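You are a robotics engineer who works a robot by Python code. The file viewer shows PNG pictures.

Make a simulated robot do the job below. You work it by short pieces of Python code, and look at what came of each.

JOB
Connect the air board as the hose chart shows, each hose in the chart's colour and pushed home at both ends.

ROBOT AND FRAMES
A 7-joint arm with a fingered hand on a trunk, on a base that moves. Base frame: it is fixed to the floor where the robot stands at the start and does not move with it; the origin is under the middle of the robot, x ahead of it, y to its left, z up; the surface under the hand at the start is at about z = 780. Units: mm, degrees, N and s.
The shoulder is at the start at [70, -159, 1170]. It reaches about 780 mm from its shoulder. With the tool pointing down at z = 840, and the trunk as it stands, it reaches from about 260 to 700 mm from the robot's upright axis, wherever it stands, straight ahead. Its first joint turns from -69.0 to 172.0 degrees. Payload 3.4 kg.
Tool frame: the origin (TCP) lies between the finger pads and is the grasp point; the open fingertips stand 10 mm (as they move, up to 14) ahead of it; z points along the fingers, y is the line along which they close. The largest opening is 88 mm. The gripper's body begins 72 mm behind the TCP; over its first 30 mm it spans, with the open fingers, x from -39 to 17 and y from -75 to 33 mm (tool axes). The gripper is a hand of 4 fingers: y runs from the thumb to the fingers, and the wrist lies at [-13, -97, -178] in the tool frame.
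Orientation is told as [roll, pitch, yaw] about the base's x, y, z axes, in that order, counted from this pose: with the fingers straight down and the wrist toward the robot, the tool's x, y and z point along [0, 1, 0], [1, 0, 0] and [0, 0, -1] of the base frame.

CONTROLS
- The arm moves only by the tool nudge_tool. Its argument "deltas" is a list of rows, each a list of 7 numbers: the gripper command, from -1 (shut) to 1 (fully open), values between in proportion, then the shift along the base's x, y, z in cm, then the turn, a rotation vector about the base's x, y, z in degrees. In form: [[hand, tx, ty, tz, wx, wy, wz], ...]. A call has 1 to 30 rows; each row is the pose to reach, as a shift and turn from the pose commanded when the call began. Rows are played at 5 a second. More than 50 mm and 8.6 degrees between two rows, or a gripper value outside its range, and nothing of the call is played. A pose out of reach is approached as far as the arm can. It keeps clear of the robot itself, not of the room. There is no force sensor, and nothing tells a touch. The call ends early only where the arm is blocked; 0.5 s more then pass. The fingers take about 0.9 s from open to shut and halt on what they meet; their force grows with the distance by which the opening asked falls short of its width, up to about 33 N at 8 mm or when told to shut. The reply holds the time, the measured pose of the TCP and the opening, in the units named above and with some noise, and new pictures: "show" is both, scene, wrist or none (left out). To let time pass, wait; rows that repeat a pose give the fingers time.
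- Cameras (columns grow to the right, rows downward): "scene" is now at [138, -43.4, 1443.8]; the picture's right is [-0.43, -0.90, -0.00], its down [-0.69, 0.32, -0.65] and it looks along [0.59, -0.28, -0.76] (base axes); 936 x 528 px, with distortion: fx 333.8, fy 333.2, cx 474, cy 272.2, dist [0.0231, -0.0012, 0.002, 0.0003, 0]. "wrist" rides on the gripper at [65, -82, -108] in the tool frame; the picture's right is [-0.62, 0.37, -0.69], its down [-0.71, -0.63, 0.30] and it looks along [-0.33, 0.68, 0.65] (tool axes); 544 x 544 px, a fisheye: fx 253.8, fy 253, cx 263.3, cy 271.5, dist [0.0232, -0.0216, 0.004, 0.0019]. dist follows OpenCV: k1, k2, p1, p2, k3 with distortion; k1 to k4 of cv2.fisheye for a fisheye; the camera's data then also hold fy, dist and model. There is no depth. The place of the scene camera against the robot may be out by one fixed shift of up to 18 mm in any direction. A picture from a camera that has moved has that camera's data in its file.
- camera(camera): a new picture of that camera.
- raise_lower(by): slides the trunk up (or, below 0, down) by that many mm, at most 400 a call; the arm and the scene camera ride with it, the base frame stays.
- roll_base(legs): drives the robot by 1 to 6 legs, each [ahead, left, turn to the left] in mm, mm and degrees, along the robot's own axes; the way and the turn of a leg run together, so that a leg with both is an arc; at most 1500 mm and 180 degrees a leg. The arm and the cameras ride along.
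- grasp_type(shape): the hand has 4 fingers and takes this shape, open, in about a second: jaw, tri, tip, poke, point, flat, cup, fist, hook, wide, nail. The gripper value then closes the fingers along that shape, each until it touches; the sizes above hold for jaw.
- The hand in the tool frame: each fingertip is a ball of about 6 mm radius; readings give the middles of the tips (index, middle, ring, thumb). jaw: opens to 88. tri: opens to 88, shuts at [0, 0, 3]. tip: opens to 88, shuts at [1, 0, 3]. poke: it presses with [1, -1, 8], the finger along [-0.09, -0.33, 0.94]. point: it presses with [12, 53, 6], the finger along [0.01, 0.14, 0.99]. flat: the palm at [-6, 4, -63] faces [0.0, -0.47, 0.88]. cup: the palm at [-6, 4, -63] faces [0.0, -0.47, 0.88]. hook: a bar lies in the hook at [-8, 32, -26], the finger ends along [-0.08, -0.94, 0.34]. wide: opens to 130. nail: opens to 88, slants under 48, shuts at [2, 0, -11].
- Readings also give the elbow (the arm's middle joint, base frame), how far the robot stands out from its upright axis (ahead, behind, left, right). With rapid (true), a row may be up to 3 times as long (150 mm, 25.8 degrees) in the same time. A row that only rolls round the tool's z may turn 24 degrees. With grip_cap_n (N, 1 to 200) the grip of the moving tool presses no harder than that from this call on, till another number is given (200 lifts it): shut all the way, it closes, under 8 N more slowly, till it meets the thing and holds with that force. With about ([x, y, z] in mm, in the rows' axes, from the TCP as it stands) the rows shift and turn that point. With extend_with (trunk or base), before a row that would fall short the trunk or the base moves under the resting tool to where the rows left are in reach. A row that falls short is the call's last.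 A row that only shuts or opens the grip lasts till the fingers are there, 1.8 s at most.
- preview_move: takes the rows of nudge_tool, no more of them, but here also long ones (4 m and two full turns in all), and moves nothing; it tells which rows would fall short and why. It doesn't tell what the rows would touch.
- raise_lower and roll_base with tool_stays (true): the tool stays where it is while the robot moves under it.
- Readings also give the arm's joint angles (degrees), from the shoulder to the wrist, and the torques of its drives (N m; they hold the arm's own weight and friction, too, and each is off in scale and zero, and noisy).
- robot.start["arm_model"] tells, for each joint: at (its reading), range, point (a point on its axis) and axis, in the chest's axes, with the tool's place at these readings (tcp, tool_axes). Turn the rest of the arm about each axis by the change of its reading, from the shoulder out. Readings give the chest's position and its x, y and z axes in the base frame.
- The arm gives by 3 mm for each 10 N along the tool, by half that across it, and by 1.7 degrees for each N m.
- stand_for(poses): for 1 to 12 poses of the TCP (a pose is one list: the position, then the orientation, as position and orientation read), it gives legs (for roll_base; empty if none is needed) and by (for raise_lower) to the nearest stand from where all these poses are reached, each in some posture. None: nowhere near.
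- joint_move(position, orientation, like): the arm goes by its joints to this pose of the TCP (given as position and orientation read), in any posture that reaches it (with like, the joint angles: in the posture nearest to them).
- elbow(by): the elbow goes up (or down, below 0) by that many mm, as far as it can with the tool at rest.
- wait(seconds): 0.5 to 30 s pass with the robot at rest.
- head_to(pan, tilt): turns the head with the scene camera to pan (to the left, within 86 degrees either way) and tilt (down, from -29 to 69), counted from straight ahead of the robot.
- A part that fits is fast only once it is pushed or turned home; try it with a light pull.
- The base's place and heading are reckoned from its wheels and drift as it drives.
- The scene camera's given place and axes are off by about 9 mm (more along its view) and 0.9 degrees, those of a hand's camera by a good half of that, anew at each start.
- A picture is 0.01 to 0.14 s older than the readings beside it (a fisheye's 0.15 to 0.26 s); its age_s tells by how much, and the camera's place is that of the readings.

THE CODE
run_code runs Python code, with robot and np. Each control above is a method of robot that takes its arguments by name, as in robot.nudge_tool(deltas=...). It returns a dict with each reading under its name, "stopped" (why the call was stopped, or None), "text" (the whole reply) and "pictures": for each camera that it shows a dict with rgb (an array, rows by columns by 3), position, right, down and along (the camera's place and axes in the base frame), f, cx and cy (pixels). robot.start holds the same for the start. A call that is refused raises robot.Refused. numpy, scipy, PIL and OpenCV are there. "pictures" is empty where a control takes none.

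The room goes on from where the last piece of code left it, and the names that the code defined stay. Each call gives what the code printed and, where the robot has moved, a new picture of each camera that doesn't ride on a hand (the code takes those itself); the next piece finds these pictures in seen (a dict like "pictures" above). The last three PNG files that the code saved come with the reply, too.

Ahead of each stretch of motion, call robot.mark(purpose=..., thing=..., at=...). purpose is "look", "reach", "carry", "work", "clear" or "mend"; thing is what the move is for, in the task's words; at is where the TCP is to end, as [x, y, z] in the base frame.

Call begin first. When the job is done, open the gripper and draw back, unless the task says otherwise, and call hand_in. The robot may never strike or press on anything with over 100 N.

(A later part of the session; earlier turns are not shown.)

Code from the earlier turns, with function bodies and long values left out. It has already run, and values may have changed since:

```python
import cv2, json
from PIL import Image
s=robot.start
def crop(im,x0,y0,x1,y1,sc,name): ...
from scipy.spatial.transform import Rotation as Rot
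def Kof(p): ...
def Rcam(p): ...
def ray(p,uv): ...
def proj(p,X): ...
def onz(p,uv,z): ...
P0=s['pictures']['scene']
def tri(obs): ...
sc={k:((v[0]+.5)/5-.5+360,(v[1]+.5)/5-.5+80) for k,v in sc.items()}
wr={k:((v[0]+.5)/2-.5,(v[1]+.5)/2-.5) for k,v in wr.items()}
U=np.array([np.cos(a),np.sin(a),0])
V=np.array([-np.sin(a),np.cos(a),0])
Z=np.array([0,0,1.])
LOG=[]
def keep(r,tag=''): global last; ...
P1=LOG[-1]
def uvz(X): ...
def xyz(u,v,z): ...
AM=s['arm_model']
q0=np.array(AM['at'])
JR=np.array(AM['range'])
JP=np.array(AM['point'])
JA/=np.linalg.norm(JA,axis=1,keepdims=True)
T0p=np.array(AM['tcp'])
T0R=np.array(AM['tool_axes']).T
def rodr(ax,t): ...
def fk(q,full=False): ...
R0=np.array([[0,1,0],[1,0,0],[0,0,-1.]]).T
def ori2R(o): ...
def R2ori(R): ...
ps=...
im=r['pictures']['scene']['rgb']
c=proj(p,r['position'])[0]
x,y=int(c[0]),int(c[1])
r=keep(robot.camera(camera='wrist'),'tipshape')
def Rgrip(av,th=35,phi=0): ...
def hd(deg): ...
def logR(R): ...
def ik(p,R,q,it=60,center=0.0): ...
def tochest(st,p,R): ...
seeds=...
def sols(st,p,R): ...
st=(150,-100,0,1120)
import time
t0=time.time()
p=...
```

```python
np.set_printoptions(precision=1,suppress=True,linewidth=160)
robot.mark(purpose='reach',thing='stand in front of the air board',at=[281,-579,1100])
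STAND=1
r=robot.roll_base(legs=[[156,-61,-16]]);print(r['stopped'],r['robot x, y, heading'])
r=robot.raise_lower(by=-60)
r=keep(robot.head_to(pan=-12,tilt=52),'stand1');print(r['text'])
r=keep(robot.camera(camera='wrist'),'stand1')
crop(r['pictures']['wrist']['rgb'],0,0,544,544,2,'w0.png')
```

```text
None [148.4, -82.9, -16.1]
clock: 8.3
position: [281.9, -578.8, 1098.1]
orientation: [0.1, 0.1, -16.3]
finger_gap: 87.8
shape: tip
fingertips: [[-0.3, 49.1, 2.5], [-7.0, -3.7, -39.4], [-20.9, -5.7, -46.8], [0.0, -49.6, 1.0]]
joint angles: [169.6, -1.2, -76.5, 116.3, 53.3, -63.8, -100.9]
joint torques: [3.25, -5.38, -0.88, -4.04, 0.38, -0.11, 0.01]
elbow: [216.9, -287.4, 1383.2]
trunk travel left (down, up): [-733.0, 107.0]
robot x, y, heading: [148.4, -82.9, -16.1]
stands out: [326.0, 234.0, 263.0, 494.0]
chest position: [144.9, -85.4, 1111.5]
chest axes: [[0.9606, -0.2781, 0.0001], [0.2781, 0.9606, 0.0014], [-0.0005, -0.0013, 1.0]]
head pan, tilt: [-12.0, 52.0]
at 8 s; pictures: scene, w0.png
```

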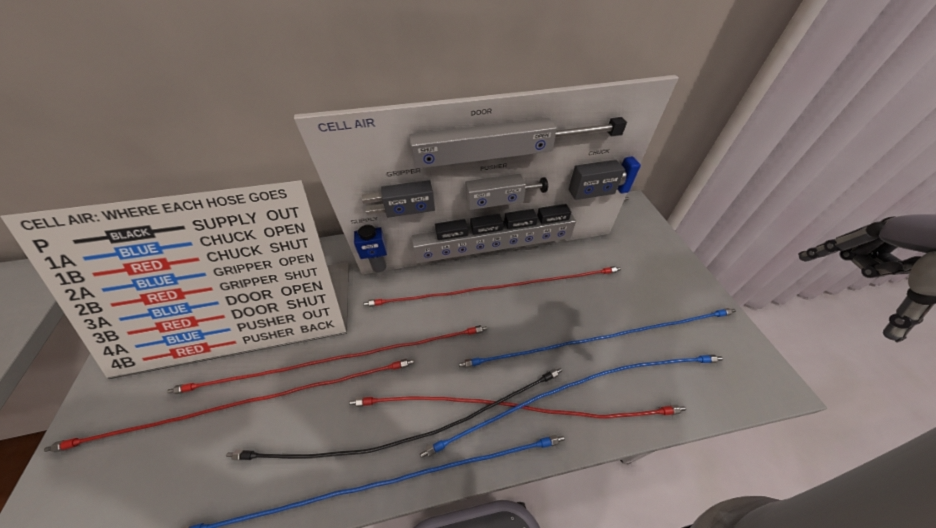

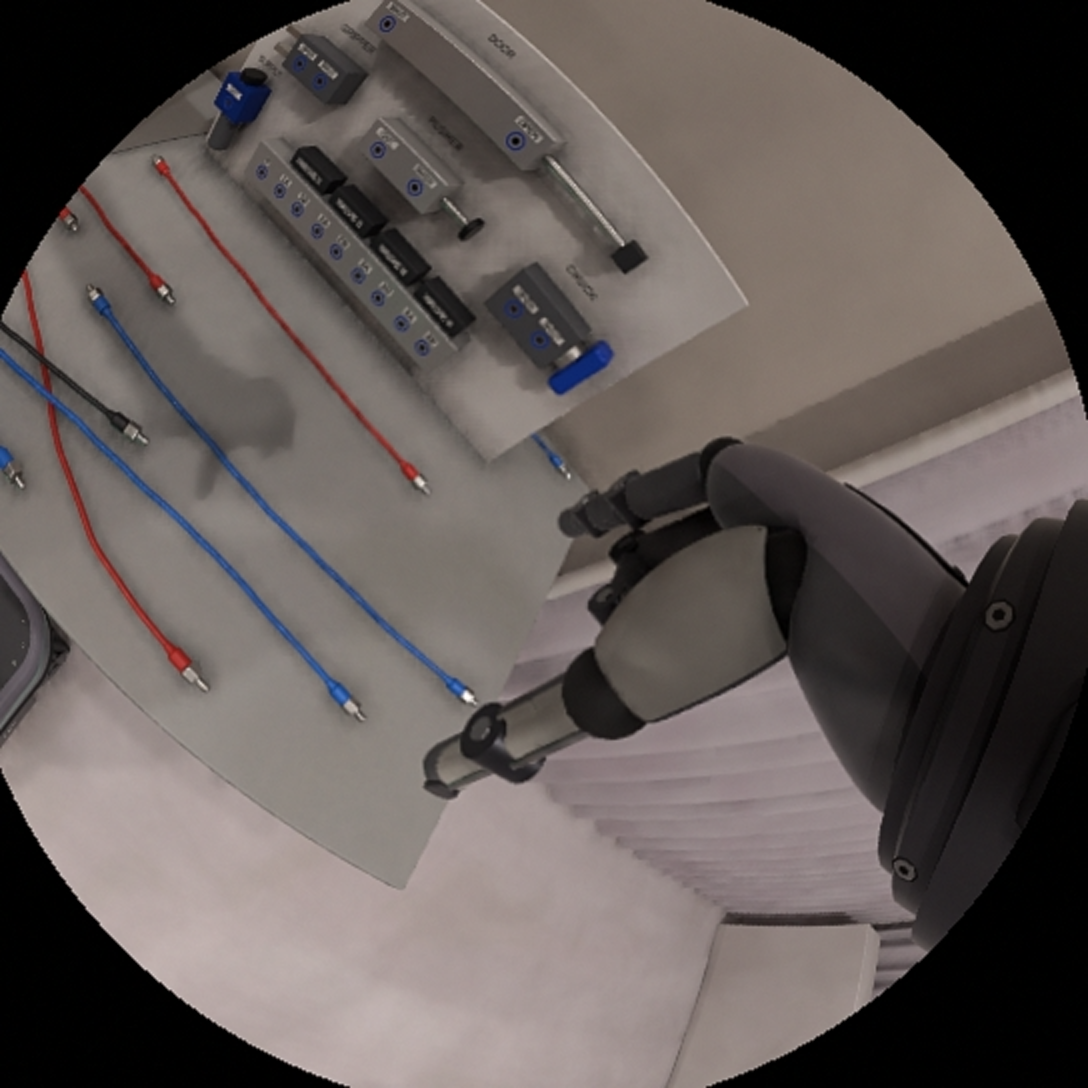

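```python
from scipy.optimize import least_squares, minimize
from scipy.ndimage import map_coordinates, gaussian_filter
PN=['P','1A','1B','2A','2B','3A','3B','4A','4B','SO','GO','GS','PO','PB','CO','CS','DS','DO']
CAL={'scene':np.zeros(6),'wrist':np.zeros(6),'sshift':np.zeros(3)}
SC={0:np.zeros(3),1:np.zeros(3)}   # stand corrections dx,dy,dyaw(deg) about the robot
def standT(p,c):
    o=np.r_[p['r']['robot x, y, heading'][:2],0];Rz=rodr(Z,np.radians(c[2]))
    return Rz,o-Rz@o+np.r_[c[:2],0]
def cc(p,cal=None,sc=None):
    cal=cal or CAL;sc=sc or SC
    R=Rcam(p);u_,_,vt=np.linalg.svd(R);R=u_@vt;d=cal[p['cam']]
    pos=p['position']+R@d[:3]
    if p['cam']=='scene': pos=pos+np.array(p['r']['chest axes']).T@cal['sshift']
    R=R@Rot.from_rotvec(np.radians(d[3:])).as_matrix()
    Rz,t=standT(p,sc[p['stand']]);R=Rz@R;pos=Rz@pos+t
    q=dict(p);q.update(position=pos,right=R[:,0],down=R[:,1],along=R[:,2]);return q
def samp(im,uv):
    return np.stack([map_coordinates(im[...,c],[uv[:,1],uv[:,0]],order=1,mode='nearest') for c in range(3)],-1)
_r=np.arange(0.5,10.6,0.8);_t=np.arange(0,2*np.pi,np.pi/14)
_g=np.stack([np.outer(_r,np.cos(_t)),np.outer(_r,np.sin(_t))],-1)
def findport(q,X,rad=6):
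    im=q['rgb'].astype(np.float32)
    def sc_(o):
        g=_g+o;Xs=X+g[...,:1]*V+g[...,1:]*Z
        c=samp(im,proj(q,Xs.reshape(-1,3))).reshape(len(_r),len(_t),3)
        c=np.concatenate([c.mean(-1,keepdims=True),2*(c[...,2:]-c[...,:2].mean(-1,keepdims=True))],-1)
        m=c.mean(1,keepdims=True)
        ex=((m-c.mean((0,1)))**2).mean();re=((c-m)**2).mean()
        return ex/(ex+re+4)
    G=np.arange(-rad,rad+.1,1.5);best=max((sc_(np.array([a,b])),a,b) for a in G for b in G)
    o=minimize(lambda o:-sc_(o),best[1:],method='Nelder-Mead',options=dict(xatol=.03,fatol=1e-4,initial_simplex=np.array(best[1:])+np.array([[0,0],[.8,0],[0,.8]])))
    return proj(q,X+o.x[0]*V+o.x[1]*Z)[0],-o.fun,o.x
PORT={k:xyz(*v) for k,v in dict(P=(768,-62,860),**{'1A':(768,-100,860),'1B':(768,-134,860),'2A':(768,-173,860),'2B':(768,-207,860),'3A':(768,-246,860),'3B':(768,-281,860),'4A':(768,-318,860),'4B':(768,-352,860)},SO=(765,55,885),GO=(768,-26,988),GS=(768,-64,988),PO=(768,-175,983),PB=(768,-233,983),CO=(750,-400,985),CS=(750,-440,985),DS=(765,-88,1084),DO=(765,-269,1084)).items()}
for p in LOG: print(p['id'],p['cam'],p['tag'],p['stand'])
click={0:sc,1:wr,
5:dict(zip(PN,[(428,255),(446,252),(462,249),(480,246),(496,244),(514,241),(530,238),(547,235),(563,233),(371,252),(399,210),(421,207),(484,203),(515,198),(591,191),(608,188),(429,159),(540,145)])),
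6:{k:(v[0]/2-.25,v[1]/2-.25) for k,v in zip(PN,[(262,172),(280,191),(297,209),(317,231),(336,251),(358,275),(378,298),(402,323),(423,347),(228,104),(300,63),(320,81),(377,149),(415,187),(513,309),(539,339),(387,23),(516,140)])},
2:{k:(v[0]/4+460-.4,v[1]/4-.4) for k,v in zip(PN,[(324,405),(392,409),(455,412),(526,417),(590,421),(661,425),(726,429),(798,433),(864,437),(137,337),(296,162),(379,166),(613,202),(740,207),(1074,241),(1164,244)])}}
click[0]={k:v for k,v in sc.items() if k in PN};click[1]={k:v for k,v in wr.items() if k in PN}
OBS={}
def planept(q,uv,X0):
    d=ray(q,uv)[0];return q['position']+d*((X0-q['position'])@U)/(d@U)
for i,c in click.items():
    q=cc(LOG[i]);out=[]
    for k,uv in c.items():
        uv2,sco,o=findport(q,planept(q,uv,PORT[k]),1.5)
        out.append('%s %.2f %.1f'%(k,sco,np.linalg.norm(uv2-uv)))
        if sco>.4 and np.linalg.norm(uv2-uv)<1.5: OBS[(i,k)]=uv2
    print(i,' | '.join(out))
```

```text
0 scene start 0
1 wrist start 0
2 scene down 0
3 scene hand 0
4 wrist tipshape 0
5 scene stand1 1
6 wrist stand1 1
0 DS 0.95 0.1 | DO 0.96 0.1 | GO 0.92 0.2 | GS 0.90 0.1 | PO 0.94 0.2 | PB 0.90 0.2 | CO 0.81 0.0 | CS 0.78 0.2 | SO 0.74 0.4 | P 0.87 0.2 | 1A 0.92 0.3 | 1B 0.87 0.2 | 2A 0.87 0.4 | 2B 0.91 0.4 | 3A 0.89 0.4 | 3B 0.89 0.3 | 4A 0.93 0.2 | 4B 0.89 0.2
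1 DS 0.96 0.3 | DO 0.97 0.4 | GO 0.87 0.3 | GS 0.62 0.5 | PO 0.91 0.4 | PB 0.94 0.3 | P 0.88 0.5 | 1A 0.88 0.6 | 1B 0.86 0.5 | 2A 0.80 0.4 | 2B 0.85 0.4 | 3A 0.88 0.7 | 3B 0.90 0.7 | 4A 0.88 0.7 | 4B 0.80 0.5
5 P 0.92 0.4 | 1A 0.91 0.4 | 1B 0.91 0.2 | 2A 0.89 0.3 | 2B 0.89 0.4 | 3A 0.92 0.9 | 3B 0.89 1.4 | 4A 0.91 1.4 | 4B 0.88 2.2 | SO 0.88 0.7 | GO 0.96 1.2 | GS 0.94 1.3 | PO 0.25 1.1 | PB 0.36 2.5 | CO 0.50 4.5 | CS 0.85 1.6 | DS 0.98 0.7 | DO 0.96 0.5
Traceback (most recent call last):
  File "code9", line 45, in <module>
    q=cc(LOG[i]);out=[]
  File "code9", line 16, in cc
    Rz,t=standT(p,sc[p['stand']]);R=Rz@R;pos=Rz@pos+t
         ~~~~~~^^^^^^^^^^^^^^^^^^
  File "code9", line 8, in standT
    o=np.r_[p['r']['robot x, y, heading'][:2],0];Rz=rodr(Z,np.radians(c[2]))
            ~~~~~~^^^^^^^^^^^^^^^^^^^^^^^
KeyError: 'robot x, y, heading'
at 8 s; pictures: none, as the robot has not moved
```

```python
print(LOG[6]['r'],LOG[4]['r'])
LOG[6]['r']={**LOG[5]['r'],**LOG[6]['r']};LOG[4]['r']={**LOG[3]['r'],**LOG[4]['r']}
last=dict(LOG[6]['r'])
def keep(r,tag=''):
    global last
    last={**last,**{a:b for a,b in r.items() if a not in('pictures','text')}}
    for k,p in r['pictures'].items():
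        p['cam']=k;p['tag']=tag;p['stand']=STAND;p['r']=dict(last);p['id']=len(LOG);LOG.append(p)
    return r
for i in (6,2):
    c=click[i];q=cc(LOG[i]);out=[]
    for k,uv in c.items():
        uv2,sco,o=findport(q,planept(q,uv,PORT[k]),1.5)
        out.append('%s %.2f %.1f'%(k,sco,np.linalg.norm(uv2-uv)))
        if sco>.7 and np.linalg.norm(uv2-uv)<2.5: OBS[(i,k)]=uv2
    print(i,' | '.join(out))
REF=1
PC={}  # per-picture pose noise
def BA(verbose=True,fixcal=False):
    global CAL,SC,PORT
    sts=[k for k in SC if k!=REF];ids=sorted({i for i,k in OBS})
    grp={i:([k for (j,k) in OBS if j==i]) for i in ids};uvs={i:np.array([OBS[(i,k)] for k in grp[i]]) for i in ids}
    def unpack(x):
        cal={'scene':x[:6],'wrist':x[6:12],'sshift':x[12:15]};sc={REF:np.zeros(3)}
        for n,k in enumerate(sts): sc[k]=x[15+3*n:18+3*n]
        o=15+3*len(sts);port={k:x[o+3*n:o+3*n+3] for n,k in enumerate(PN)}
        return cal,sc,port
    def res(x,det=False):
        cal,sc,port=unpack(x);out=[];dd={}
        for i in ids:
            q=cc(LOG[i],cal,sc);X=np.array([port[k] for k in grp[i]]);e=proj(q,X)-uvs[i];dd[i]=e
            dist=np.linalg.norm(X-q['position'],axis=1).mean()
            # common-mode pose noise of the picture: whiten
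            m=e.mean(0);n=len(e);s0=0.2;sm=np.sqrt(s0**2/n+(0.3*q['f']/dist)**2+0.2**2)
            out.append(((e-m)/s0).ravel());out.append(m/sm)
        if det: return dd
        out+= [cal['scene'][:3]/7,cal['scene'][3:]/.7,cal['wrist'][:3]/4,cal['wrist'][3:]/.5,cal['sshift']/10]
        for k in sts: out.append(sc[k]/[10,10,1])
        M=np.array([port[k] for k in PN[:9]]);out.append((M[:,2]-M[:,2].mean())/.2)
        out.append(((M[1:-1]-M[0])@np.cross(Z,(M[-1]-M[0])/np.linalg.norm(M[-1]-M[0])))/.2)
        nrm=np.cross(Z,(M[-1]-M[0])/np.linalg.norm(M[-1]-M[0]))
        for a,b in (('GO','GS'),('PO','PB'),('CO','CS'),('DS','DO')):
            d=port[a]-port[b];out.append(np.array([d[2],d@nrm])/.25)
        return np.concatenate(out)
    x0=np.concatenate([CAL['scene'],CAL['wrist'],CAL['sshift']]+[SC[k] for k in sts]+[PORT[k] for k in PN])
    o=least_squares(res,x0,loss='soft_l1',f_scale=2,x_scale='jac',max_nfev=25)
    CAL,SC,PORT=unpack(o.x)
    sd=np.sqrt(np.diag(np.linalg.inv(o.jac.T@o.jac)))
    if verbose:
        with np.printoptions(precision=2):
            print('cal',CAL,'\nsd',sd[:15],'\nSC',SC,'port sd',sd[-54:-51],sd[-30:-27])
            dd=res(o.x,True);print({i:(len(e),round(float(np.sqrt((e**2).mean())),2)) for i,e in dd.items()})
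def detect(i,keys=None,rad=4.5,thr=.75,verbose=False):
    q=cc(LOG[i]);n=0;H,W=q['rgb'].shape[:2];out=[]
    for k in keys or PN:
        X=PORT[k];d=X-q['position'];dn=d/np.linalg.norm(d)
        if dn@U<.2 or dn@q['along']<.3: continue
        uv=proj(q,X)[0]
        if not(10<uv[0]<W-10 and 10<uv[1]<H-10): continue
        if q['cam']=='wrist' and np.hypot(uv[0]-272,uv[1]-272)>268: continue
        uv2,sco,o=findport(q,X,rad);out.append('%s %.2f (%.1f,%.1f)'%(k,sco,*o))
        if sco>thr and np.linalg.norm(o)<rad+2: OBS[(i,k)]=uv2;n+=1
        else: OBS.pop((i,k),None)
    if verbose: print(i,' | '.join(out))
    return n
BA()
for i in range(7): print(i,detect(i),end='; ')
BA()
for k in PN: print(k,uvz(PORT[k]))
```

```text
{'stopped': None, 'taken': ''} {'stopped': None, 'taken': ''}
6 P 0.90 0.3 | 1A 0.90 0.5 | 1B 0.88 0.3 | 2A 0.91 0.2 | 2B 0.94 0.3 | 3A 0.92 0.3 | 3B 0.94 0.2 | 4A 0.93 0.7 | 4B 0.93 0.7 | SO 0.76 0.9 | GO 0.87 0.4 | GS 0.93 0.4 | PO 0.95 0.4 | PB 0.97 0.4 | CO 0.96 0.2 | CS 0.95 0.4 | DS 0.96 0.3 | DO 0.98 0.5
2 P 0.91 0.0 | 1A 0.94 0.1 | 1B 0.95 0.4 | 2A 0.90 0.2 | 2B 0.91 0.1 | 3A 0.93 0.2 | 3B 0.90 0.2 | 4A 0.91 0.3 | 4B 0.91 0.2 | SO 0.97 0.2 | GO 0.97 0.0 | GS 0.96 0.1 | PO 0.96 0.1 | PB 0.95 0.4 | CO 0.90 0.2 | CS 0.90 0.2
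cal {'scene': array([ -0.97,  -9.38, -17.22,   0.76,  -0.51,  -0.29]), 'wrist': array([ 0.6 ,  1.25, -0.53,  0.75,  0.45,  0.4 ]), 'sshift': array([ 6.32,  7.22, -1.96])} 
sd [4.91 2.79 3.57 0.24 0.13 0.2  3.76 3.84 3.79 0.19 0.26 0.2  4.31 6.37 5.38] 
SC {1: array([0., 0., 0.]), 0: array([ 1.57,  0.82, -0.21])} port sd [8.99 4.7  5.59] [7.79 5.32 5.58]
{0: (18, 0.09), 1: (15, 0.17), 2: (16, 0.13), 5: (13, 0.16), 6: (18, 0.15)}
0 18; 1 15; 2 16; 3 16; 4 15; 5 18; 6 15; cal {'scene': array([ -0.  ,  -9.86, -17.49,   0.71,  -0.49,  -0.32]), 'wrist': array([ 0.86,  1.42, -0.41,  0.83,  0.3 ,  0.33]), 'sshift': array([ 5.85,  9.62, -2.12])} 
sd [3.25 2.47 3.25 0.17 0.12 0.17 3.78 3.85 3.77 0.17 0.22 0.16 4.03 5.62 5.19] 
SC {1: array([0., 0., 0.]), 0: array([ 1.78,  0.74, -0.19])} port sd [7.54 4.4  5.16] [6.45 5.07 5.16]
{0: (18, 0.1), 1: (15, 0.34), 2: (16, 0.12), 3: (16, 0.13), 4: (15, 0.14), 5: (18, 0.17), 6: (18, 0.2)}
P [804.3 -46.7 852.6]
1A [804.7 -86.2 852.6]
1B [ 805.  -122.9  852.6]
2A [ 805.4 -163.4  852.6]
2B [ 805.8 -200.   852.6]
3A [ 806.2 -240.5  852.6]
3B [ 806.5 -277.1  852.6]
4A [ 806.9 -317.5  852.6]
4B [ 807.3 -354.2  852.6]
SO [803.1  64.9 888.8]
GO [804.   -8.3 989.4]
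GS [804.4 -48.9 989.5]
PO [ 805.6 -165.6  978.1]
PB [ 806.2 -226.6  978.1]
CO [ 808.  -389.2  969.8]
CS [ 808.4 -430.1  969.8]
DS [ 804.7  -74.3 1084.7]
DO [ 806.6 -267.4 1084.7]
at 8 s; pictures: none, as the robot has not moved
```

```python
def chestT(r=None):
    r=r or last
    Rc=np.array(r['chest axes']).T;return Rc,np.array(r['chest position'])
def pose(r=None):
    r=r or last;return np.array(r['position']),ori2R(r['orientation'])
def ikw(p,R,q=None,center=0.,it=60):
    Rc,tc=chestT();return ik(Rc.T@(p-tc),Rc.T@R,last['joint angles'] if q is None else q,it,center)
def fkw(q):
    Rc,tc=chestT();p,R,ps,axs=fk(q,True);return Rc@p+tc,Rc@R,ps@Rc.T+tc
q5=cc(LOG[5]);q6=cc(LOG[6])
for nm,a,b in [('r1L',(366,303),(77.5,79)),('r1R',(620,269),(213.5,245.5)),('b1R',(734,312),(237,350)),('r4R',(686,409),(103,344)),('b4',(628,199),(284,238))]:
    X,e=tri([(q5,a),(q6,b)]);print(nm,uvz(X),e)
pW=xyz(570,-170,980);RW=Rgrip(hd(75))
for sd in ([104,64,30,127,-18,25,-29],[115,30,10,127,-10,60,10]):
    q,e=ikw(pW,RW,sd,0.1);print(q,e)
    qs=np.array(last['joint angles'])
    for t in np.linspace(0,1,6):
        p,R,ps=fkw(qs+(q-qs)*t);print('   ',uvz(p),uvz(ps[5]),uvz(ps[4]))
```

```text
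r1L [753.  102.3 784.3] 0.36073201951953204
r1R [ 723.4 -479.7  792.4] 0.02720303121875173
b1R [ 567.8 -649.7  799.1] 1.8572446958780484
r4R [ 413.6 -443.9  790.7] 1.1134063804770948
b4 [ 955.4 -621.8  790.6] 0.5228141345098959
[170.   41.6  -6.7 144.   18.5  17.2 -19.7] 43.77518158017009
    [ 431.3 -478.6 1100.2] [ 334.3 -490.9 1277.9] [ 309.1 -315.8 1368.5]
    [ 453.6 -442.7 1013.2] [ 384.9 -476.  1201.1] [ 330.8 -340.7 1336.3]
    [ 476.3 -389.   950.4] [ 424.2 -434.9 1141. ] [ 348.  -353.9 1305.8]
    [ 504.  -324.3  915.9] [ 449.8 -377.8 1104. ] [ 359.7 -358.3 1280.1]
    [ 537.5 -252.9  914.8] [ 460.3 -315.9 1091.5] [ 365.1 -357.6 1261. ]
    [ 570.8 -180.6  953. ] [ 455.8 -259.6 1100.3] [ 363.7 -355.8 1247.9]
[170.   28.7  -8.6 144.  -18.6  17.1  23.9] 23.143570789571694
    [ 431.3 -478.6 1100.2] [ 334.3 -490.9 1277.9] [ 309.1 -315.8 1368.5]
    [ 436.6 -444.3 1019. ] [ 385.5 -471.4 1213.5] [ 331.2 -330.2 1342.4]
    [ 452.4 -406.   962. ] [ 425.2 -430.6 1161.6] [ 349.2 -335.2 1318.6]
    [ 488.3 -356.5  928.1] [ 450.9 -376.  1126.6] [ 361.9 -333.2 1299.1]
    [ 538.4 -281.6  925.3] [ 461.3 -315.8 1109.8] [ 368.4 -327.1 1285.2]
    [ 576.7 -178.   967.1] [ 456.4 -258.2 1109.5] [ 368.4 -319.8 1276.7]
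at 8 s; pictures: none, as the robot has not moved
```

```python
pW=xyz(660,-70,935);RW=Rgrip(hd(85))
for sd in ([104,64,30,127,-18,25,-29],[115,30,10,127,-10,60,10],[80,70,60,120,-100,20,40]):
    q,e=ikw(pW,RW,sd,0.0);print(q,e)
    qs=np.array(last['joint angles'])
    for t in np.linspace(0,1,6):
        p,R,ps=fkw(qs+(q-qs)*t);print('   ',uvz(p),uvz(ps[5]),uvz(ps[3]))
CMDp,CMDR=pose()
def interp(wps,p0,R0_,g0,vmax=42,wmax=7.8,ease=True):
    # wps: list of (p,R,g); smooth path through them, rows within the limits
    from scipy.interpolate import PchipInterpolator
    from scipy.spatial.transform import Slerp
    ps=[p0]+[w[0] for w in wps];Rs=[R0_]+[w[1] for w in wps];gs=[g0]+[w[2] for w in wps]
    c=[0]
    for i in range(len(wps)):
        c.append(c[-1]+max(np.linalg.norm(ps[i+1]-ps[i])/vmax,np.degrees(np.linalg.norm(logR(Rs[i+1]@Rs[i].T)))/wmax,1e-3))
    c=np.array(c);fp=PchipInterpolator(c,np.array(ps));sl=Slerp(c,Rot.from_matrix(np.array(Rs)))
    n=max(1,int(np.ceil(c[-1])))
    while True:
        if ease and n>=3:
            w=np.ones(n);w[0]=.6;w[-1]=.5;t=np.cumsum(w)/w.sum()*c[-1]
        else: t=np.arange(1,n+1)/n*c[-1]
        t=np.minimum(t,c[-1]);P=fp(t);RR=sl(t).as_matrix();G=np.interp(t,c,gs)
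        PP=np.vstack([p0,P]);RA=np.concatenate([[R0_],RR])
        if np.linalg.norm(np.diff(PP,axis=0),axis=1).max()<=min(49,vmax*1.15) and max(np.degrees(np.linalg.norm(logR(RA[i+1]@RA[i].T))) for i in range(n))<=min(8.5,wmax*1.15): break
        n+=1
    return list(zip(P,RR,G))
def torows(seq,p0,R0_): return [[float(np.clip(g,-1,1))]+list((p-p0)/10)+list(np.degrees(logR(R@R0_.T))) for p,R,g in seq]
GRIP=1.0
def gv(gap): return gap/44-1
sq=interp([(pW,RW,gv(40))],CMDp,CMDR,1)
print(len(sq),robot.preview_move(deltas=torows(sq,CMDp,CMDR))['text'])
```

```text
[135.3  35.7  28.4 122.7  26.5  20.1 -29.1] 4.8562916821184184e-05
    [ 431.3 -478.6 1100.2] [ 334.3 -490.9 1277.9] [ 289.7 -221.6 1386.2]
    [ 491.9 -436.  1003.7] [ 436.7 -464.9 1196.8] [ 329.7 -253.3 1370.1]
    [ 539.3 -363.9  924.1] [ 505.1 -403.  1120.2] [ 363.5 -281.2 1346.8]
    [ 580.3 -268.1  876.7] [ 541.7 -321.4 1068.6] [ 389.4 -306.2 1319.3]
    [ 620. -162.  877.] [ 554.7 -239.  1053. ] [ 406.8 -329.5 1290.1]
    [660. -70. 935.] [ 553.7 -173.5 1073.4] [ 415.5 -352.3 1261. ]
[141.2  24.   19.  122.7  -2.6  17.4   9.2] 4.455304850230756e-06
    [ 431.3 -478.6 1100.2] [ 334.3 -490.9 1277.9] [ 289.7 -221.6 1386.2]
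    [ 475.  -443.2 1016.6] [ 429.8 -464.3 1213.3] [ 324.1 -242.4 1374.2]
    [ 520.  -391.3  947.5] [ 498.8 -408.2 1148.6] [ 354.7 -260.4 1357.6]
    [ 572.  -312.3  898.8] [ 539.7 -332.7 1098.1] [ 380.4 -276.2 1338.3]
    [ 623.9 -200.1  887.1] [ 556.  -250.2 1071.6] [ 400.9 -290.7 1317.7]
    [660. -70. 935.] [ 553.8 -173.5 1073.5] [ 415.9 -305.1 1297. ]
[139.1  28.9  22.5 122.7  10.4  17.7  -7.6] 0.00017909227763202853
    [ 431.3 -478.6 1100.2] [ 334.3 -490.9 1277.9] [ 289.7 -221.6 1386.2]
    [ 482.4 -439.9 1011.7] [ 432.3 -464.9 1206.7] [ 326.1 -247.  1372.7]
    [ 528.3 -379.2  938.2] [ 501.1 -406.9 1137.4] [ 357.8 -269.2 1353.7]
    [ 575.  -293.   889.6] [ 540.5 -329.1 1086.3] [ 383.7 -289.  1331.4]
    [ 621.2 -183.7  882.6] [ 555.5 -246.5 1064. ] [ 403.1 -307.4 1307.6]
    [660. -70. 935.] [ 553.8 -173.5 1073.4] [ 416.  -325.5 1283.7]
12 every row is in reach
fingertips at the last pose, as now bent (base frame): [[662.0, -264.0, 934.0], [603.0, -273.0, 964.0], [595.0, -287.0, 962.0], [570.0, -229.0, 935.0]]
at 8 s; pictures: scene
```

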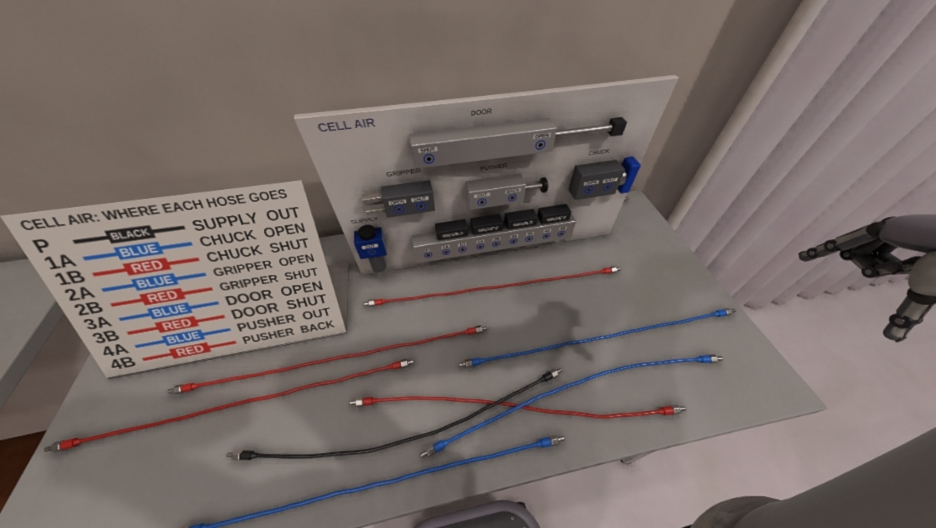

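```python
def wpic(tag='',show=None):
    r=keep(robot.camera(camera='wrist'),tag);p=LOG[-1]
    if show: crop(p['rgb'],0,0,544,544,show,'w0.png')
    return p
def brief(r=None):
    r=r or last;p,R=pose(r)
    print('t',r['clock'],'stopped',r['stopped'],'uvz',uvz(p),'ori',r['orientation'],'gap',r['finger_gap'],'q',r['joint angles'])
robot.mark(purpose='reach',thing='red hose, first plug',at=list(xyz(750,68,788)))
r=keep(robot.joint_move(position=list(pW),orientation=list(R2ori(RW)),like=[135,36,28,123,26,20,-29]));brief()
CMDp,CMDR=pW.copy(),RW.copy()
print(r['position'],pW,R2ori(RW),r['robot x, y, heading'],r['chest position'],r['chest axes'])
p=wpic('W1',2);print(p['id'],p['position'],p['age_s']);print(detect(p['id'],verbose=True))
```

```text
t 12.3 stopped None uvz [659.4 -68.7 936.1] ori [35.0, -0.2, -21.0] gap 87.9 q [135.7, 35.7, 28.2, 123.0, 26.4, 20.2, -28.8]
[614.9, -247.8, 936.1] [ 615.1 -249.2  935. ] [ 35.   0. -21.] [148.4, -82.9, -16.1] [146.8, -83.2, 1110.7] [[0.9606, -0.2781, -0.0005], [0.2781, 0.9606, 0.0011], [0.0002, -0.0012, 1.0]]
7 [ 534.2 -227.4 1059.2] 0.197
7 P 0.45 (-1.4,-1.9) | 1A 0.45 (-2.7,-7.9) | 1B 0.36 (3.5,1.0) | 2A 0.14 (1.5,-4.5) | 2B 0.18 (1.9,10.5) | 3A 0.39 (4.6,-10.8) | 3B 0.06 (-4.9,-4.6) | 4A 0.11 (-11.2,5.0) | 4B 0.33 (-2.6,0.8) | SO 0.99 (-6.4,-3.1) | GO 0.47 (-2.3,4.2) | GS 0.47 (-1.2,0.3) | PO 0.39 (-4.3,1.1) | PB 0.38 (-6.1,2.0) | CO 0.32 (-1.5,-5.5) | DS 0.39 (-3.0,-3.1)
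0
at 12 s; pictures: scene, w0.png
```

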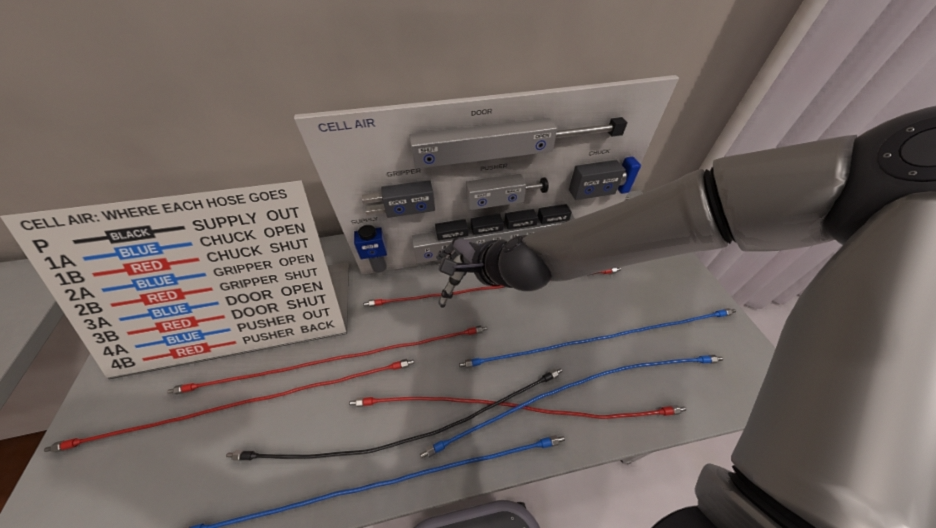

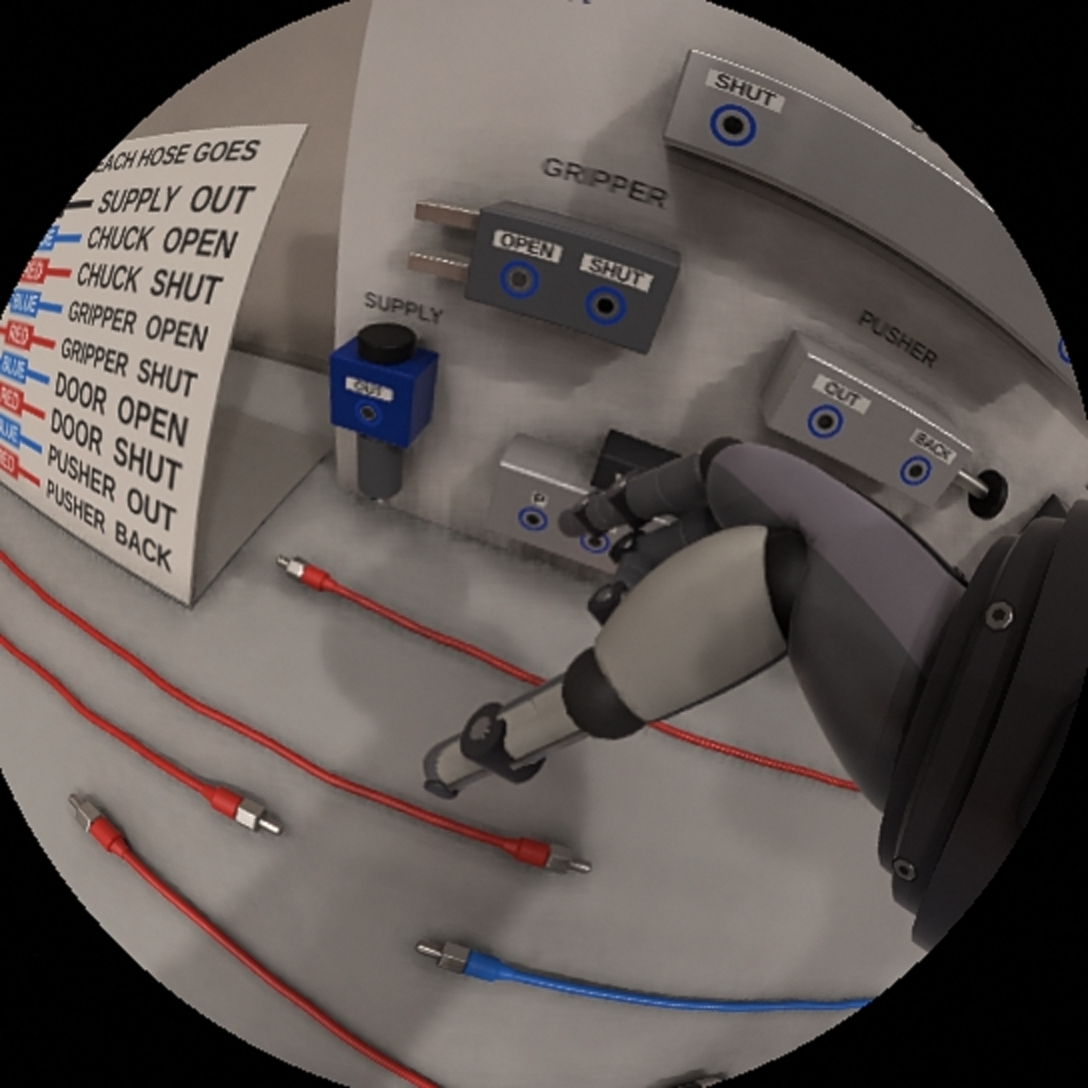

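```python
def addclicks(i,c,sc_=2):
    q=cc(LOG[i]);out=[]
    for k,uv in c.items():
        uv=((uv[0]+.5)/sc_-.5,(uv[1]+.5)/sc_-.5)
        uv2,sco,o=findport(q,planept(q,uv,PORT[k]),1.5);out.append('%s %.2f %.1f'%(k,sco,np.linalg.norm(uv2-uv)))
        if sco>.7: OBS[(i,k)]=uv2
    print(i,' | '.join(out))
addclicks(7,dict(DS=(733,125),GO=(519,280),GS=(605,305),SO=(367,413),P=(533,519),PO=(825,421),PB=(915,471)))
BA()
for k in PN: print(k,uvz(PORT[k]),end='; ')
im=LOG[7]['rgb']
a_=cv2.resize(im[385:455,20:160],None,fx=8,fy=8,interpolation=cv2.INTER_CUBIC);b_=cv2.resize(im[410:500,180:320],None,fx=8,fy=8,interpolation=cv2.INTER_CUBIC)
Image.fromarray(np.vstack([a_,b_])).save('c1.png')
crop(im,230,30,400,180,6,'c2.png')
```

```text
7 DS 0.99 0.1 | GO 0.99 0.5 | GS 0.99 0.2 | SO 0.99 0.3 | P 0.97 0.3 | PO 0.98 0.2 | PB 0.98 0.3
cal {'scene': array([  2.36,  -8.34, -16.73,   0.55,  -0.58,  -0.4 ]), 'wrist': array([-3.87,  3.67,  2.37,  0.71,  0.11,  0.24]), 'sshift': array([ 6.05,  5.13, -9.57])} 
sd [3.03 2.42 3.06 0.1  0.07 0.1  1.87 3.16 3.55 0.11 0.09 0.09 4.31 3.15 4.34] 
SC {1: array([0., 0., 0.]), 0: array([ 2.94, -0.69, -0.21])} port sd [3.88 1.86 3.18] [3.88 2.33 3.17]
{0: (18, 0.06), 1: (15, 0.36), 2: (16, 0.16), 3: (16, 0.17), 4: (15, 0.21), 5: (18, 0.12), 6: (18, 0.33), 7: (7, 0.1)}
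P [794.3 -51.9 850.9]; 1A [794.7 -90.9 850.9]; 1B [ 795.1 -126.9  850.9]; 2A [ 795.5 -166.9  850.9]; 2B [ 795.9 -202.8  851. ]; 3A [ 796.3 -242.7  851. ]; 3B [ 796.6 -278.8  850.9]; 4A [ 797.  -318.5  851. ]; 4B [ 797.4 -354.6  851. ]; SO [792.9  58.  886.8]; GO [794.3 -14.2 985.6]; GS [794.8 -54.2 985.6]; PO [ 795.8 -169.1  974.7]; PB [ 796.4 -229.   974.7]; CO [ 798.3 -389.   966.4]; CS [ 798.8 -429.2  966.4]; DS [ 795.   -79.4 1079.6]; DO [ 797.  -269.2 1079.6];
at 12 s; pictures: c1.png, c2.png
```

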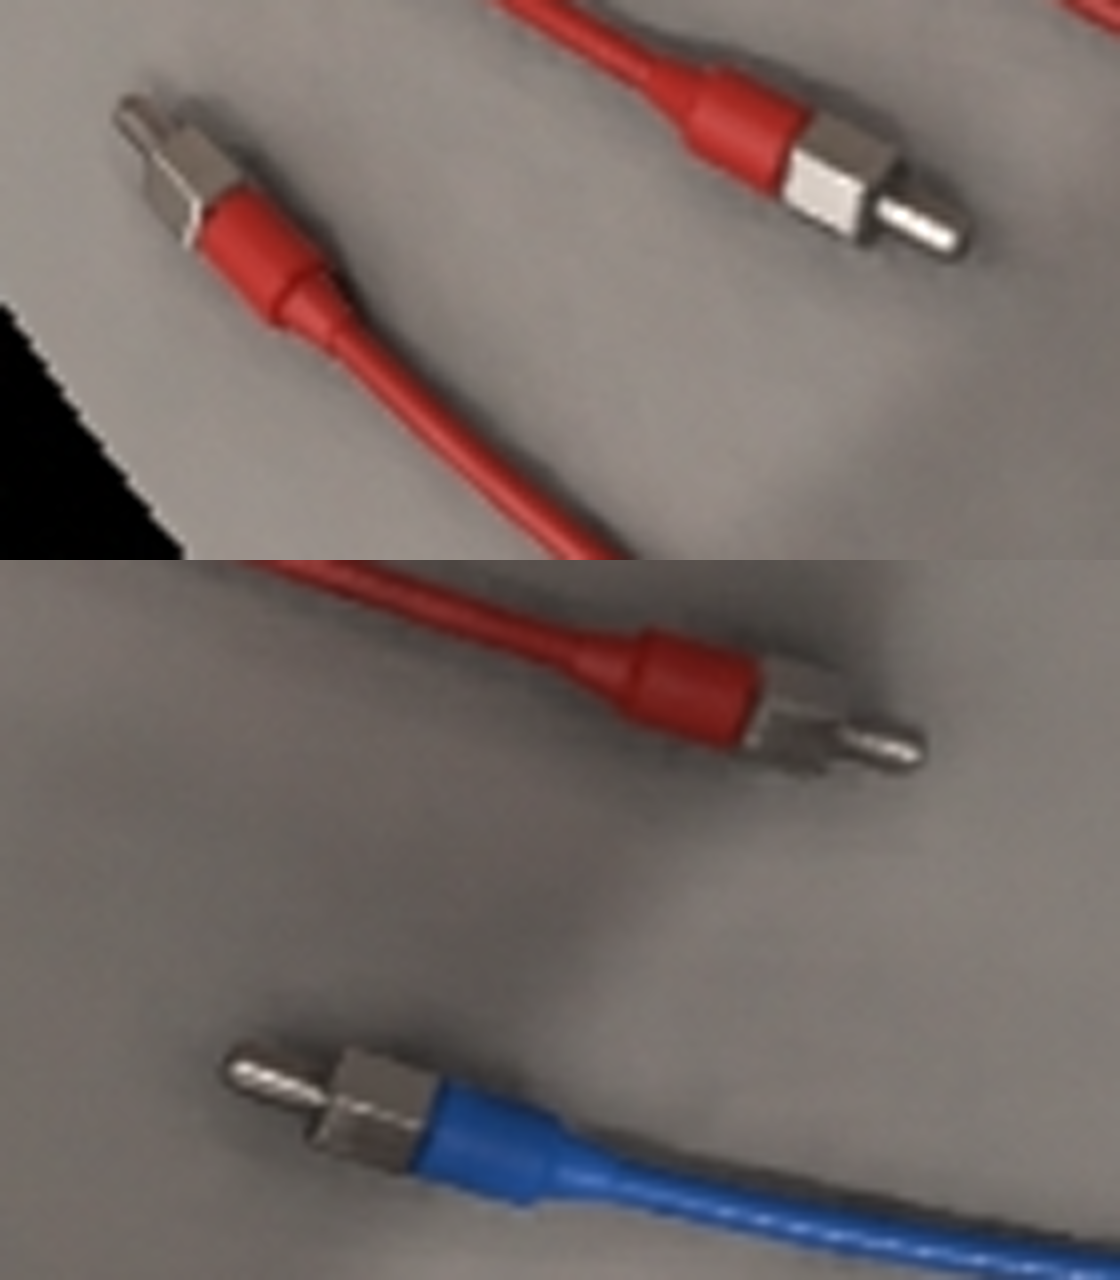

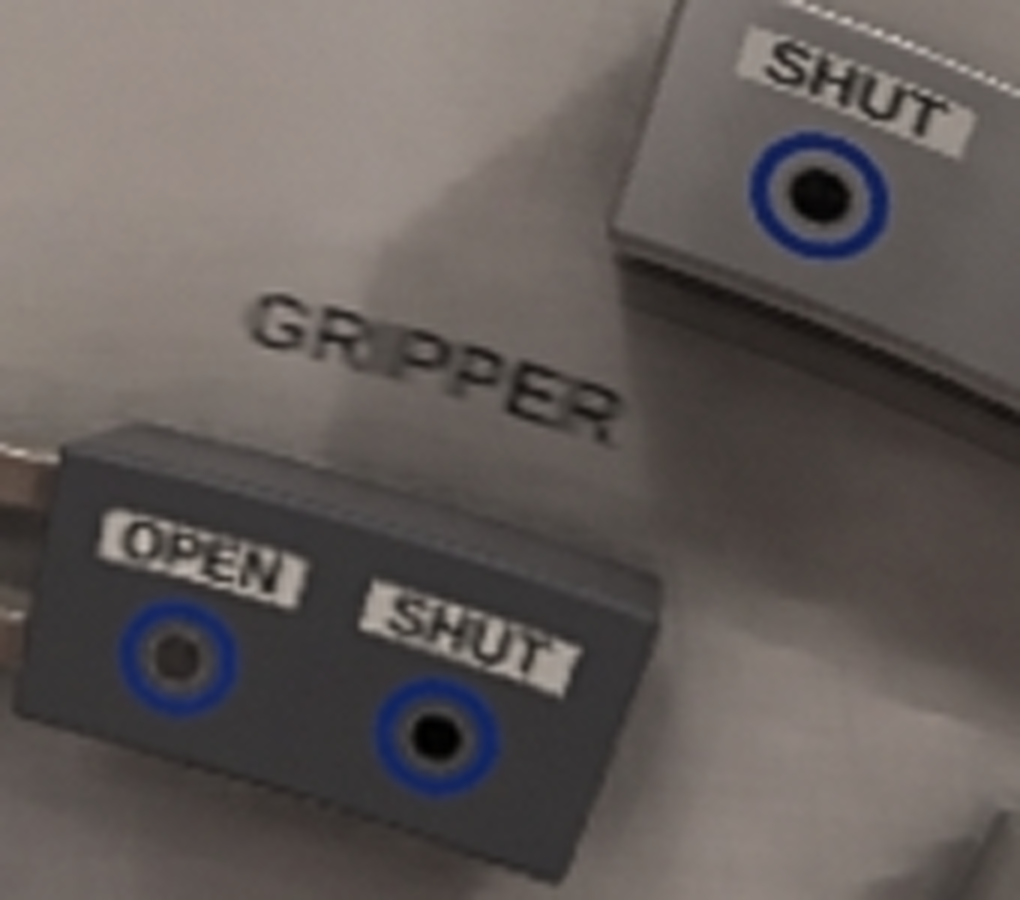

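```python
SPC=[('P','1A',40),('1A','1B',36),('1B','2A',40),('2A','2B',36),('2B','3A',40),('3A','3B',36),('3B','4A',40),('4A','4B',36),('GO','GS',40),('PO','PB',60),('CO','CS',40),('DS','DO',190)]
EXTRA=[]  # extra residual functions f(cal,sc)
def BA(verbose=True):
    global CAL,SC,PORT,NB
    sts=[k for k in SC if k!=REF];ids=sorted({i for i,k in OBS})
    grp={i:([k for (j,k) in OBS if j==i]) for i in ids};uvs={i:np.array([OBS[(i,k)] for k in grp[i]]) for i in ids}
    def unpack(x):
        cal={'scene':x[:6],'wrist':x[6:12],'sshift':x[12:15]};sc={REF:np.zeros(3)}
        for n,k in enumerate(sts): sc[k]=x[15+3*n:18+3*n]
        o=15+3*len(sts);port={k:x[o+3*n:o+3*n+3] for n,k in enumerate(PN)}
        return cal,sc,port
    def res(x,det=False):
        cal,sc,port=unpack(x);out=[];dd={}
        for i in ids:
            q=cc(LOG[i],cal,sc);X=np.array([port[k] for k in grp[i]]);e=proj(q,X)-uvs[i];dd[i]=e
            dist=np.linalg.norm(X-q['position'],axis=1).mean()
            m=e.mean(0);n=len(e);s0=0.15;sm=np.sqrt(s0**2/n+(0.4*q['f']/dist)**2+0.25**2)
            out.append(((e-m)/s0).ravel());out.append(m/sm)
        if det: return dd
        out+= [cal['scene'][:3]/[6,6,9],cal['scene'][3:]/.7,cal['wrist'][:3]/[3,3,5],cal['wrist'][3:]/.5,cal['sshift']/10]
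        for k in sts: out.append(sc[k]/[10,10,1])
        M=np.array([port[k] for k in PN]);out.append((M[:9,2]-M[:9,2].mean())/.2)
        nrm=np.cross(Z,(M[8]-M[0])/np.linalg.norm(M[8]-M[0]))
        out.append(((M-M.mean(0))@nrm)/.25)
        for a,b,d in SPC:
            e=port[a]-port[b];out.append(np.array([e[2],np.linalg.norm(e)-d])/.2)
        for f in EXTRA: out.append(f(cal,sc))
        return np.concatenate(out)
    x0=np.concatenate([CAL['scene'],CAL['wrist'],CAL['sshift']]+[SC[k] for k in sts]+[PORT[k] for k in PN])
    o=least_squares(res,x0,loss='soft_l1',f_scale=2,x_scale='jac',max_nfev=25)
    CAL,SC,PORT=unpack(o.x)
    d=PORT['4B']-PORT['P'];NB=np.cross(Z,d);NB/=np.linalg.norm(NB)
    sd=np.sqrt(np.diag(np.linalg.inv(o.jac.T@o.jac)))
    if verbose:
        with np.printoptions(precision=2):
            print('cal',CAL,'\nsd',sd[:15],'\nSC',SC,'port sd',sd[-54:-51],sd[-30:-27],'P',uvz(PORT['P']),'4B',uvz(PORT['4B']))
            dd=res(o.x,True);print({i:(len(e),round(float(np.sqrt((e**2).mean())),2)) for i,e in dd.items()})
BA()
def toolcam(p,cal=None):
    # wrist camera in the tool frame
    q=dict(p);d=(cal or CAL)['wrist'];R=WR0@Rot.from_rotvec(np.radians(d[3:])).as_matrix()
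    q.update(position=WP0+WR0@d[:3],right=R[:,0],down=R[:,1],along=R[:,2]);return q
tt=[]
for i in (1,4,6,7):
    p,R=pose(LOG[i]['r']);tt.append(np.c_[R.T@(LOG[i]['position']-p),R.T@Rcam(LOG[i])]);
    with np.printoptions(precision=3): print(tt[-1].T.ravel())
tm=np.mean(tt,0);WP0=tm[:,0];u_,_,vt=np.linalg.svd(tm[:,1:]);WR0=u_@vt
def big(im,x0,y0,x1,y1,sc_): return cv2.resize(im[y0:y1,x0:x1],None,fx=sc_,fy=sc_,interpolation=cv2.INTER_CUBIC).copy()
def dpts(c,uv,x0,y0,sc_,col=(0,255,0),line=False,closed=False):
    P=((np.asarray(uv)-[x0,y0]+.5)*sc_-.5)
    if line: cv2.polylines(c,[np.round(P*16).astype(np.int32)],closed,col,1,cv2.LINE_AA,4)
    else:
        for a in P: cv2.circle(c,tuple(np.round(a*16).astype(int).tolist()),24,col,-1,cv2.LINE_AA,4)
def ball(q,X,r):
    d=X-q['position'];d=d/np.linalg.norm(d);a=np.cross(d,[.3,.5,.8]);a/=np.linalg.norm(a);b=np.cross(d,a);t=np.linspace(0,2*np.pi,30)
    return proj(q,X+r*(np.outer(np.cos(t),a)+np.outer(np.sin(t),b)))
q=toolcam(LOG[7]);c=big(q['rgb'],190,230,340,420,5)
for f in LOG[7]['r']['fingertips']: dpts(c,ball(q,np.array(f),6),190,230,5,line=True)
Image.fromarray(c).save('c1.png')
q7=cc(LOG[7])
for nm,a,b in [('b1L',(460.5,365),(180+222/8,410+(1070-560)/8)),('r2R',(488,328.5),(180+925/8,410+(752-560)/8)),('r3R',(414,363),(20+968/8,385+240/8)),('r1L',(364,303.5),(138,280))]:
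    X,e=tri([(cc(LOG[5]),a),(q7,b)]);print(nm,uvz(X),e)
```

```text
cal {'scene': array([  1.39,  -8.07, -17.16,   0.58,  -0.62,  -0.4 ]), 'wrist': array([-3.59,  2.49,  5.4 ,  0.78,  0.15,  0.23]), 'sshift': array([  8.67,   4.04, -10.83])} 
sd [2.68 2.13 2.92 0.08 0.06 0.08 1.7  2.38 3.46 0.08 0.07 0.07 4.27 2.58 3.87] 
SC {1: array([0., 0., 0.]), 0: array([ 2.32, -1.89, -0.18])} port sd [3.98 1.74 1.43] [4.01 1.84 1.44] P [797.9  -51.45 849.42] 4B [ 801.18 -354.6   849.52]
{0: (18, 0.05), 1: (15, 0.4), 2: (16, 0.25), 3: (16, 0.22), 4: (15, 0.24), 5: (18, 0.1), 6: (18, 0.31), 7: (7, 0.09)}
[  65.646  -83.686 -106.2     -0.62     0.367   -0.694   -0.714   -0.631    0.303   -0.327    0.683    0.653]
[  65.546  -83.786 -106.3     -0.62     0.367   -0.693   -0.713   -0.631    0.304   -0.326    0.683    0.653]
[  65.548  -83.792 -106.64    -0.62     0.369   -0.692   -0.715   -0.629    0.306   -0.323    0.684    0.654]
[  62.683  -82.22  -106.738   -0.621    0.368   -0.692   -0.712   -0.633    0.303   -0.327    0.681    0.655]
b1L [566.  -78.6 785.4] 1.593733278926697
r2R [ 636.2 -150.   776.1] 0.34588157391504715
r3R [593.6   7.5 773.9] 1.0963837652447248
r1L [738.6  96.7 792.5] 0.31400565121564294
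at 12 s; pictures: c1.png
```

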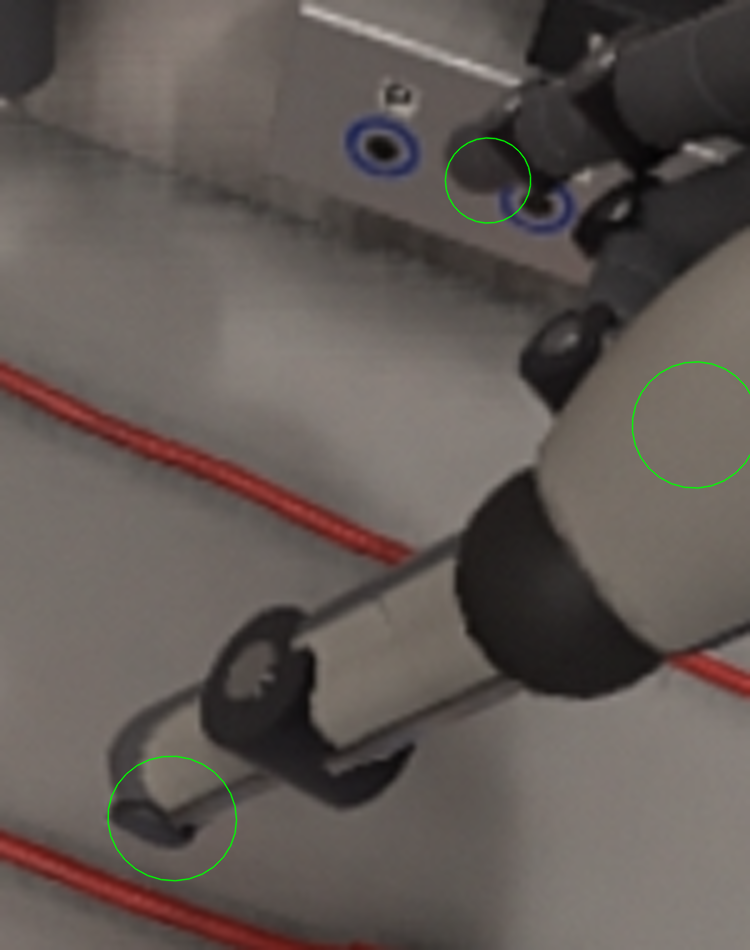

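```python
with np.printoptions(precision=3):
  for n in range(2):
    r=keep(robot.wait(seconds=0.5));print(r['position'],r['orientation'],r['joint angles'],r['chest position'],r['chest axes'][2])
    pp=robot.camera(camera='wrist');w=pp['pictures']['wrist']
    p,R=pose();print('  ',w['position'],R.T@(w['position']-p), (R.T@Rcam(w)).T.ravel())
  print(pp['text'])
  for i in (0,5,7):
    r=LOG[i]['r'];Rc,tc=chestT(r);p,R=fk(np.array(r['joint angles']));print(i,Rc@p+tc-np.array(r['position']),np.degrees(logR(Rc@R@ori2R(r['orientation']).T)))
print(seen['scene']['position'],LOG[5]['position'])
```

```text
[614.9, -247.8, 936.1] [35.0, -0.2, -21.0] [135.7, 35.7, 28.2, 123.0, 26.4, 20.2, -28.9] [146.8, -83.3, 1110.7] [0.0002, -0.0012, 1.0]
   [ 534.2 -227.4 1059.3] [  62.74   -82.22  -106.819] [-0.621  0.368 -0.692 -0.713 -0.633  0.303 -0.327  0.681  0.655]
[614.9, -247.8, 936.1] [35.0, -0.2, -21.0] [135.7, 35.7, 28.2, 123.0, 26.4, 20.2, -28.9] [146.8, -83.3, 1110.7] [0.0002, -0.0012, 1.0]
   [ 534.2 -227.4 1059.3] [  62.74   -82.22  -106.819] [-0.621  0.368 -0.692 -0.713 -0.633  0.303 -0.327  0.681  0.655]
taken
0 [-0.573  2.219 -0.599] [-0.059  0.056 -0.124]
5 [ 0.815 -0.175  2.075] [-0.083 -0.114  0.066]
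7 [ 1.471  0.337 -0.765] [ 0.001  0.12  -0.142]
[ 277.1 -142.3 1380.2] [ 276.1 -142.5 1379.9]
at 13 s; pictures: scene
```

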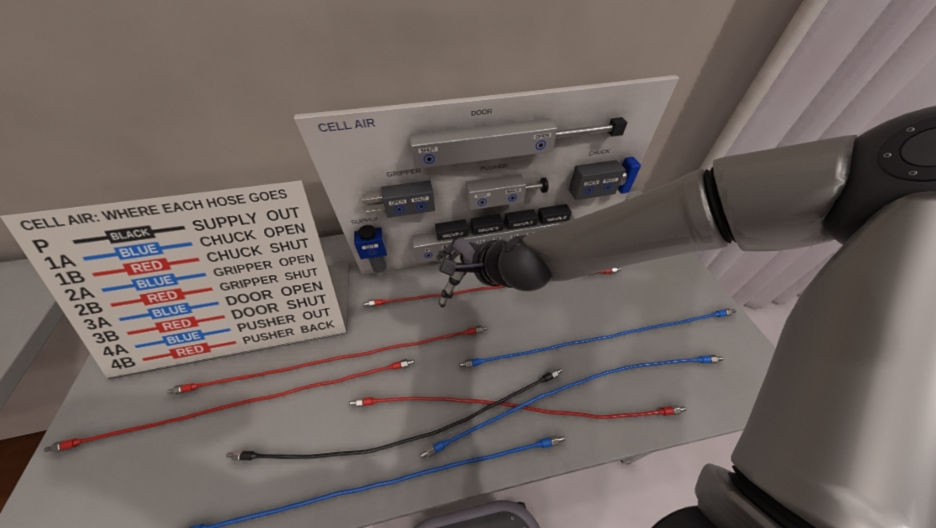

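```python
def un(uv,x0,y0,sc_): return (np.array(uv,float)+.5)/sc_-.5+[x0,y0]
q7=cc(LOG[7])
for nm,P_ in [('r2R',[(925,752),(835,735),(750,705),(635,675),(570,652)]),('b1L',[(222,1068),(328,1100),(432,1125),(545,1160),(615,1180)])]:
    X=onz(q7,un(np.array(P_)-[0,560],180,410,8),787);print(nm,uvz(X[0]),np.linalg.norm(X-X[0],axis=1))
# top-down rectified views of plugs from several pictures, to find the height at which they agree
def rect(q,C,a,z,L=45,Wd=20,res=.25):
    a=np.array(a,float);b=np.cross(Z,a);s_=np.arange(-L,L,res);t_=np.arange(Wd,-Wd,-res)
    X=np.r_[C[:2],z]+s_[None,:,None]*a+t_[:,None,None]*b
    uv=proj(q,X.reshape(-1,3)).reshape(len(t_),len(s_),2).astype(np.float32)
    return cv2.remap(q['rgb'],uv[...,0],uv[...,1],cv2.INTER_CUBIC)
rows=[]
for i in (7,6,1,5,0,2):
    q=cc(LOG[i]);row=[]
    for C,h in [(xyz(566,-105,0),90),(xyz(630,-122,0),-90),(xyz(742,72,0),90)]:
        c=rect(q,C,hd(h),787);c[:,180]=(0,255,0);c[80]=(0,255,0);row.append(c)
    rows.append(np.hstack(row))
Image.fromarray(np.vstack(rows)).save('c1.png')
```

```text
r2R [ 634.4 -146.6  787. ] [ 0.  12.3 24.1 39.5 48.3]
b1L [566.6 -76.3 787. ] [ 0.  12.9 25.4 39.4 48.2]
at 13 s; pictures: c1.png
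```

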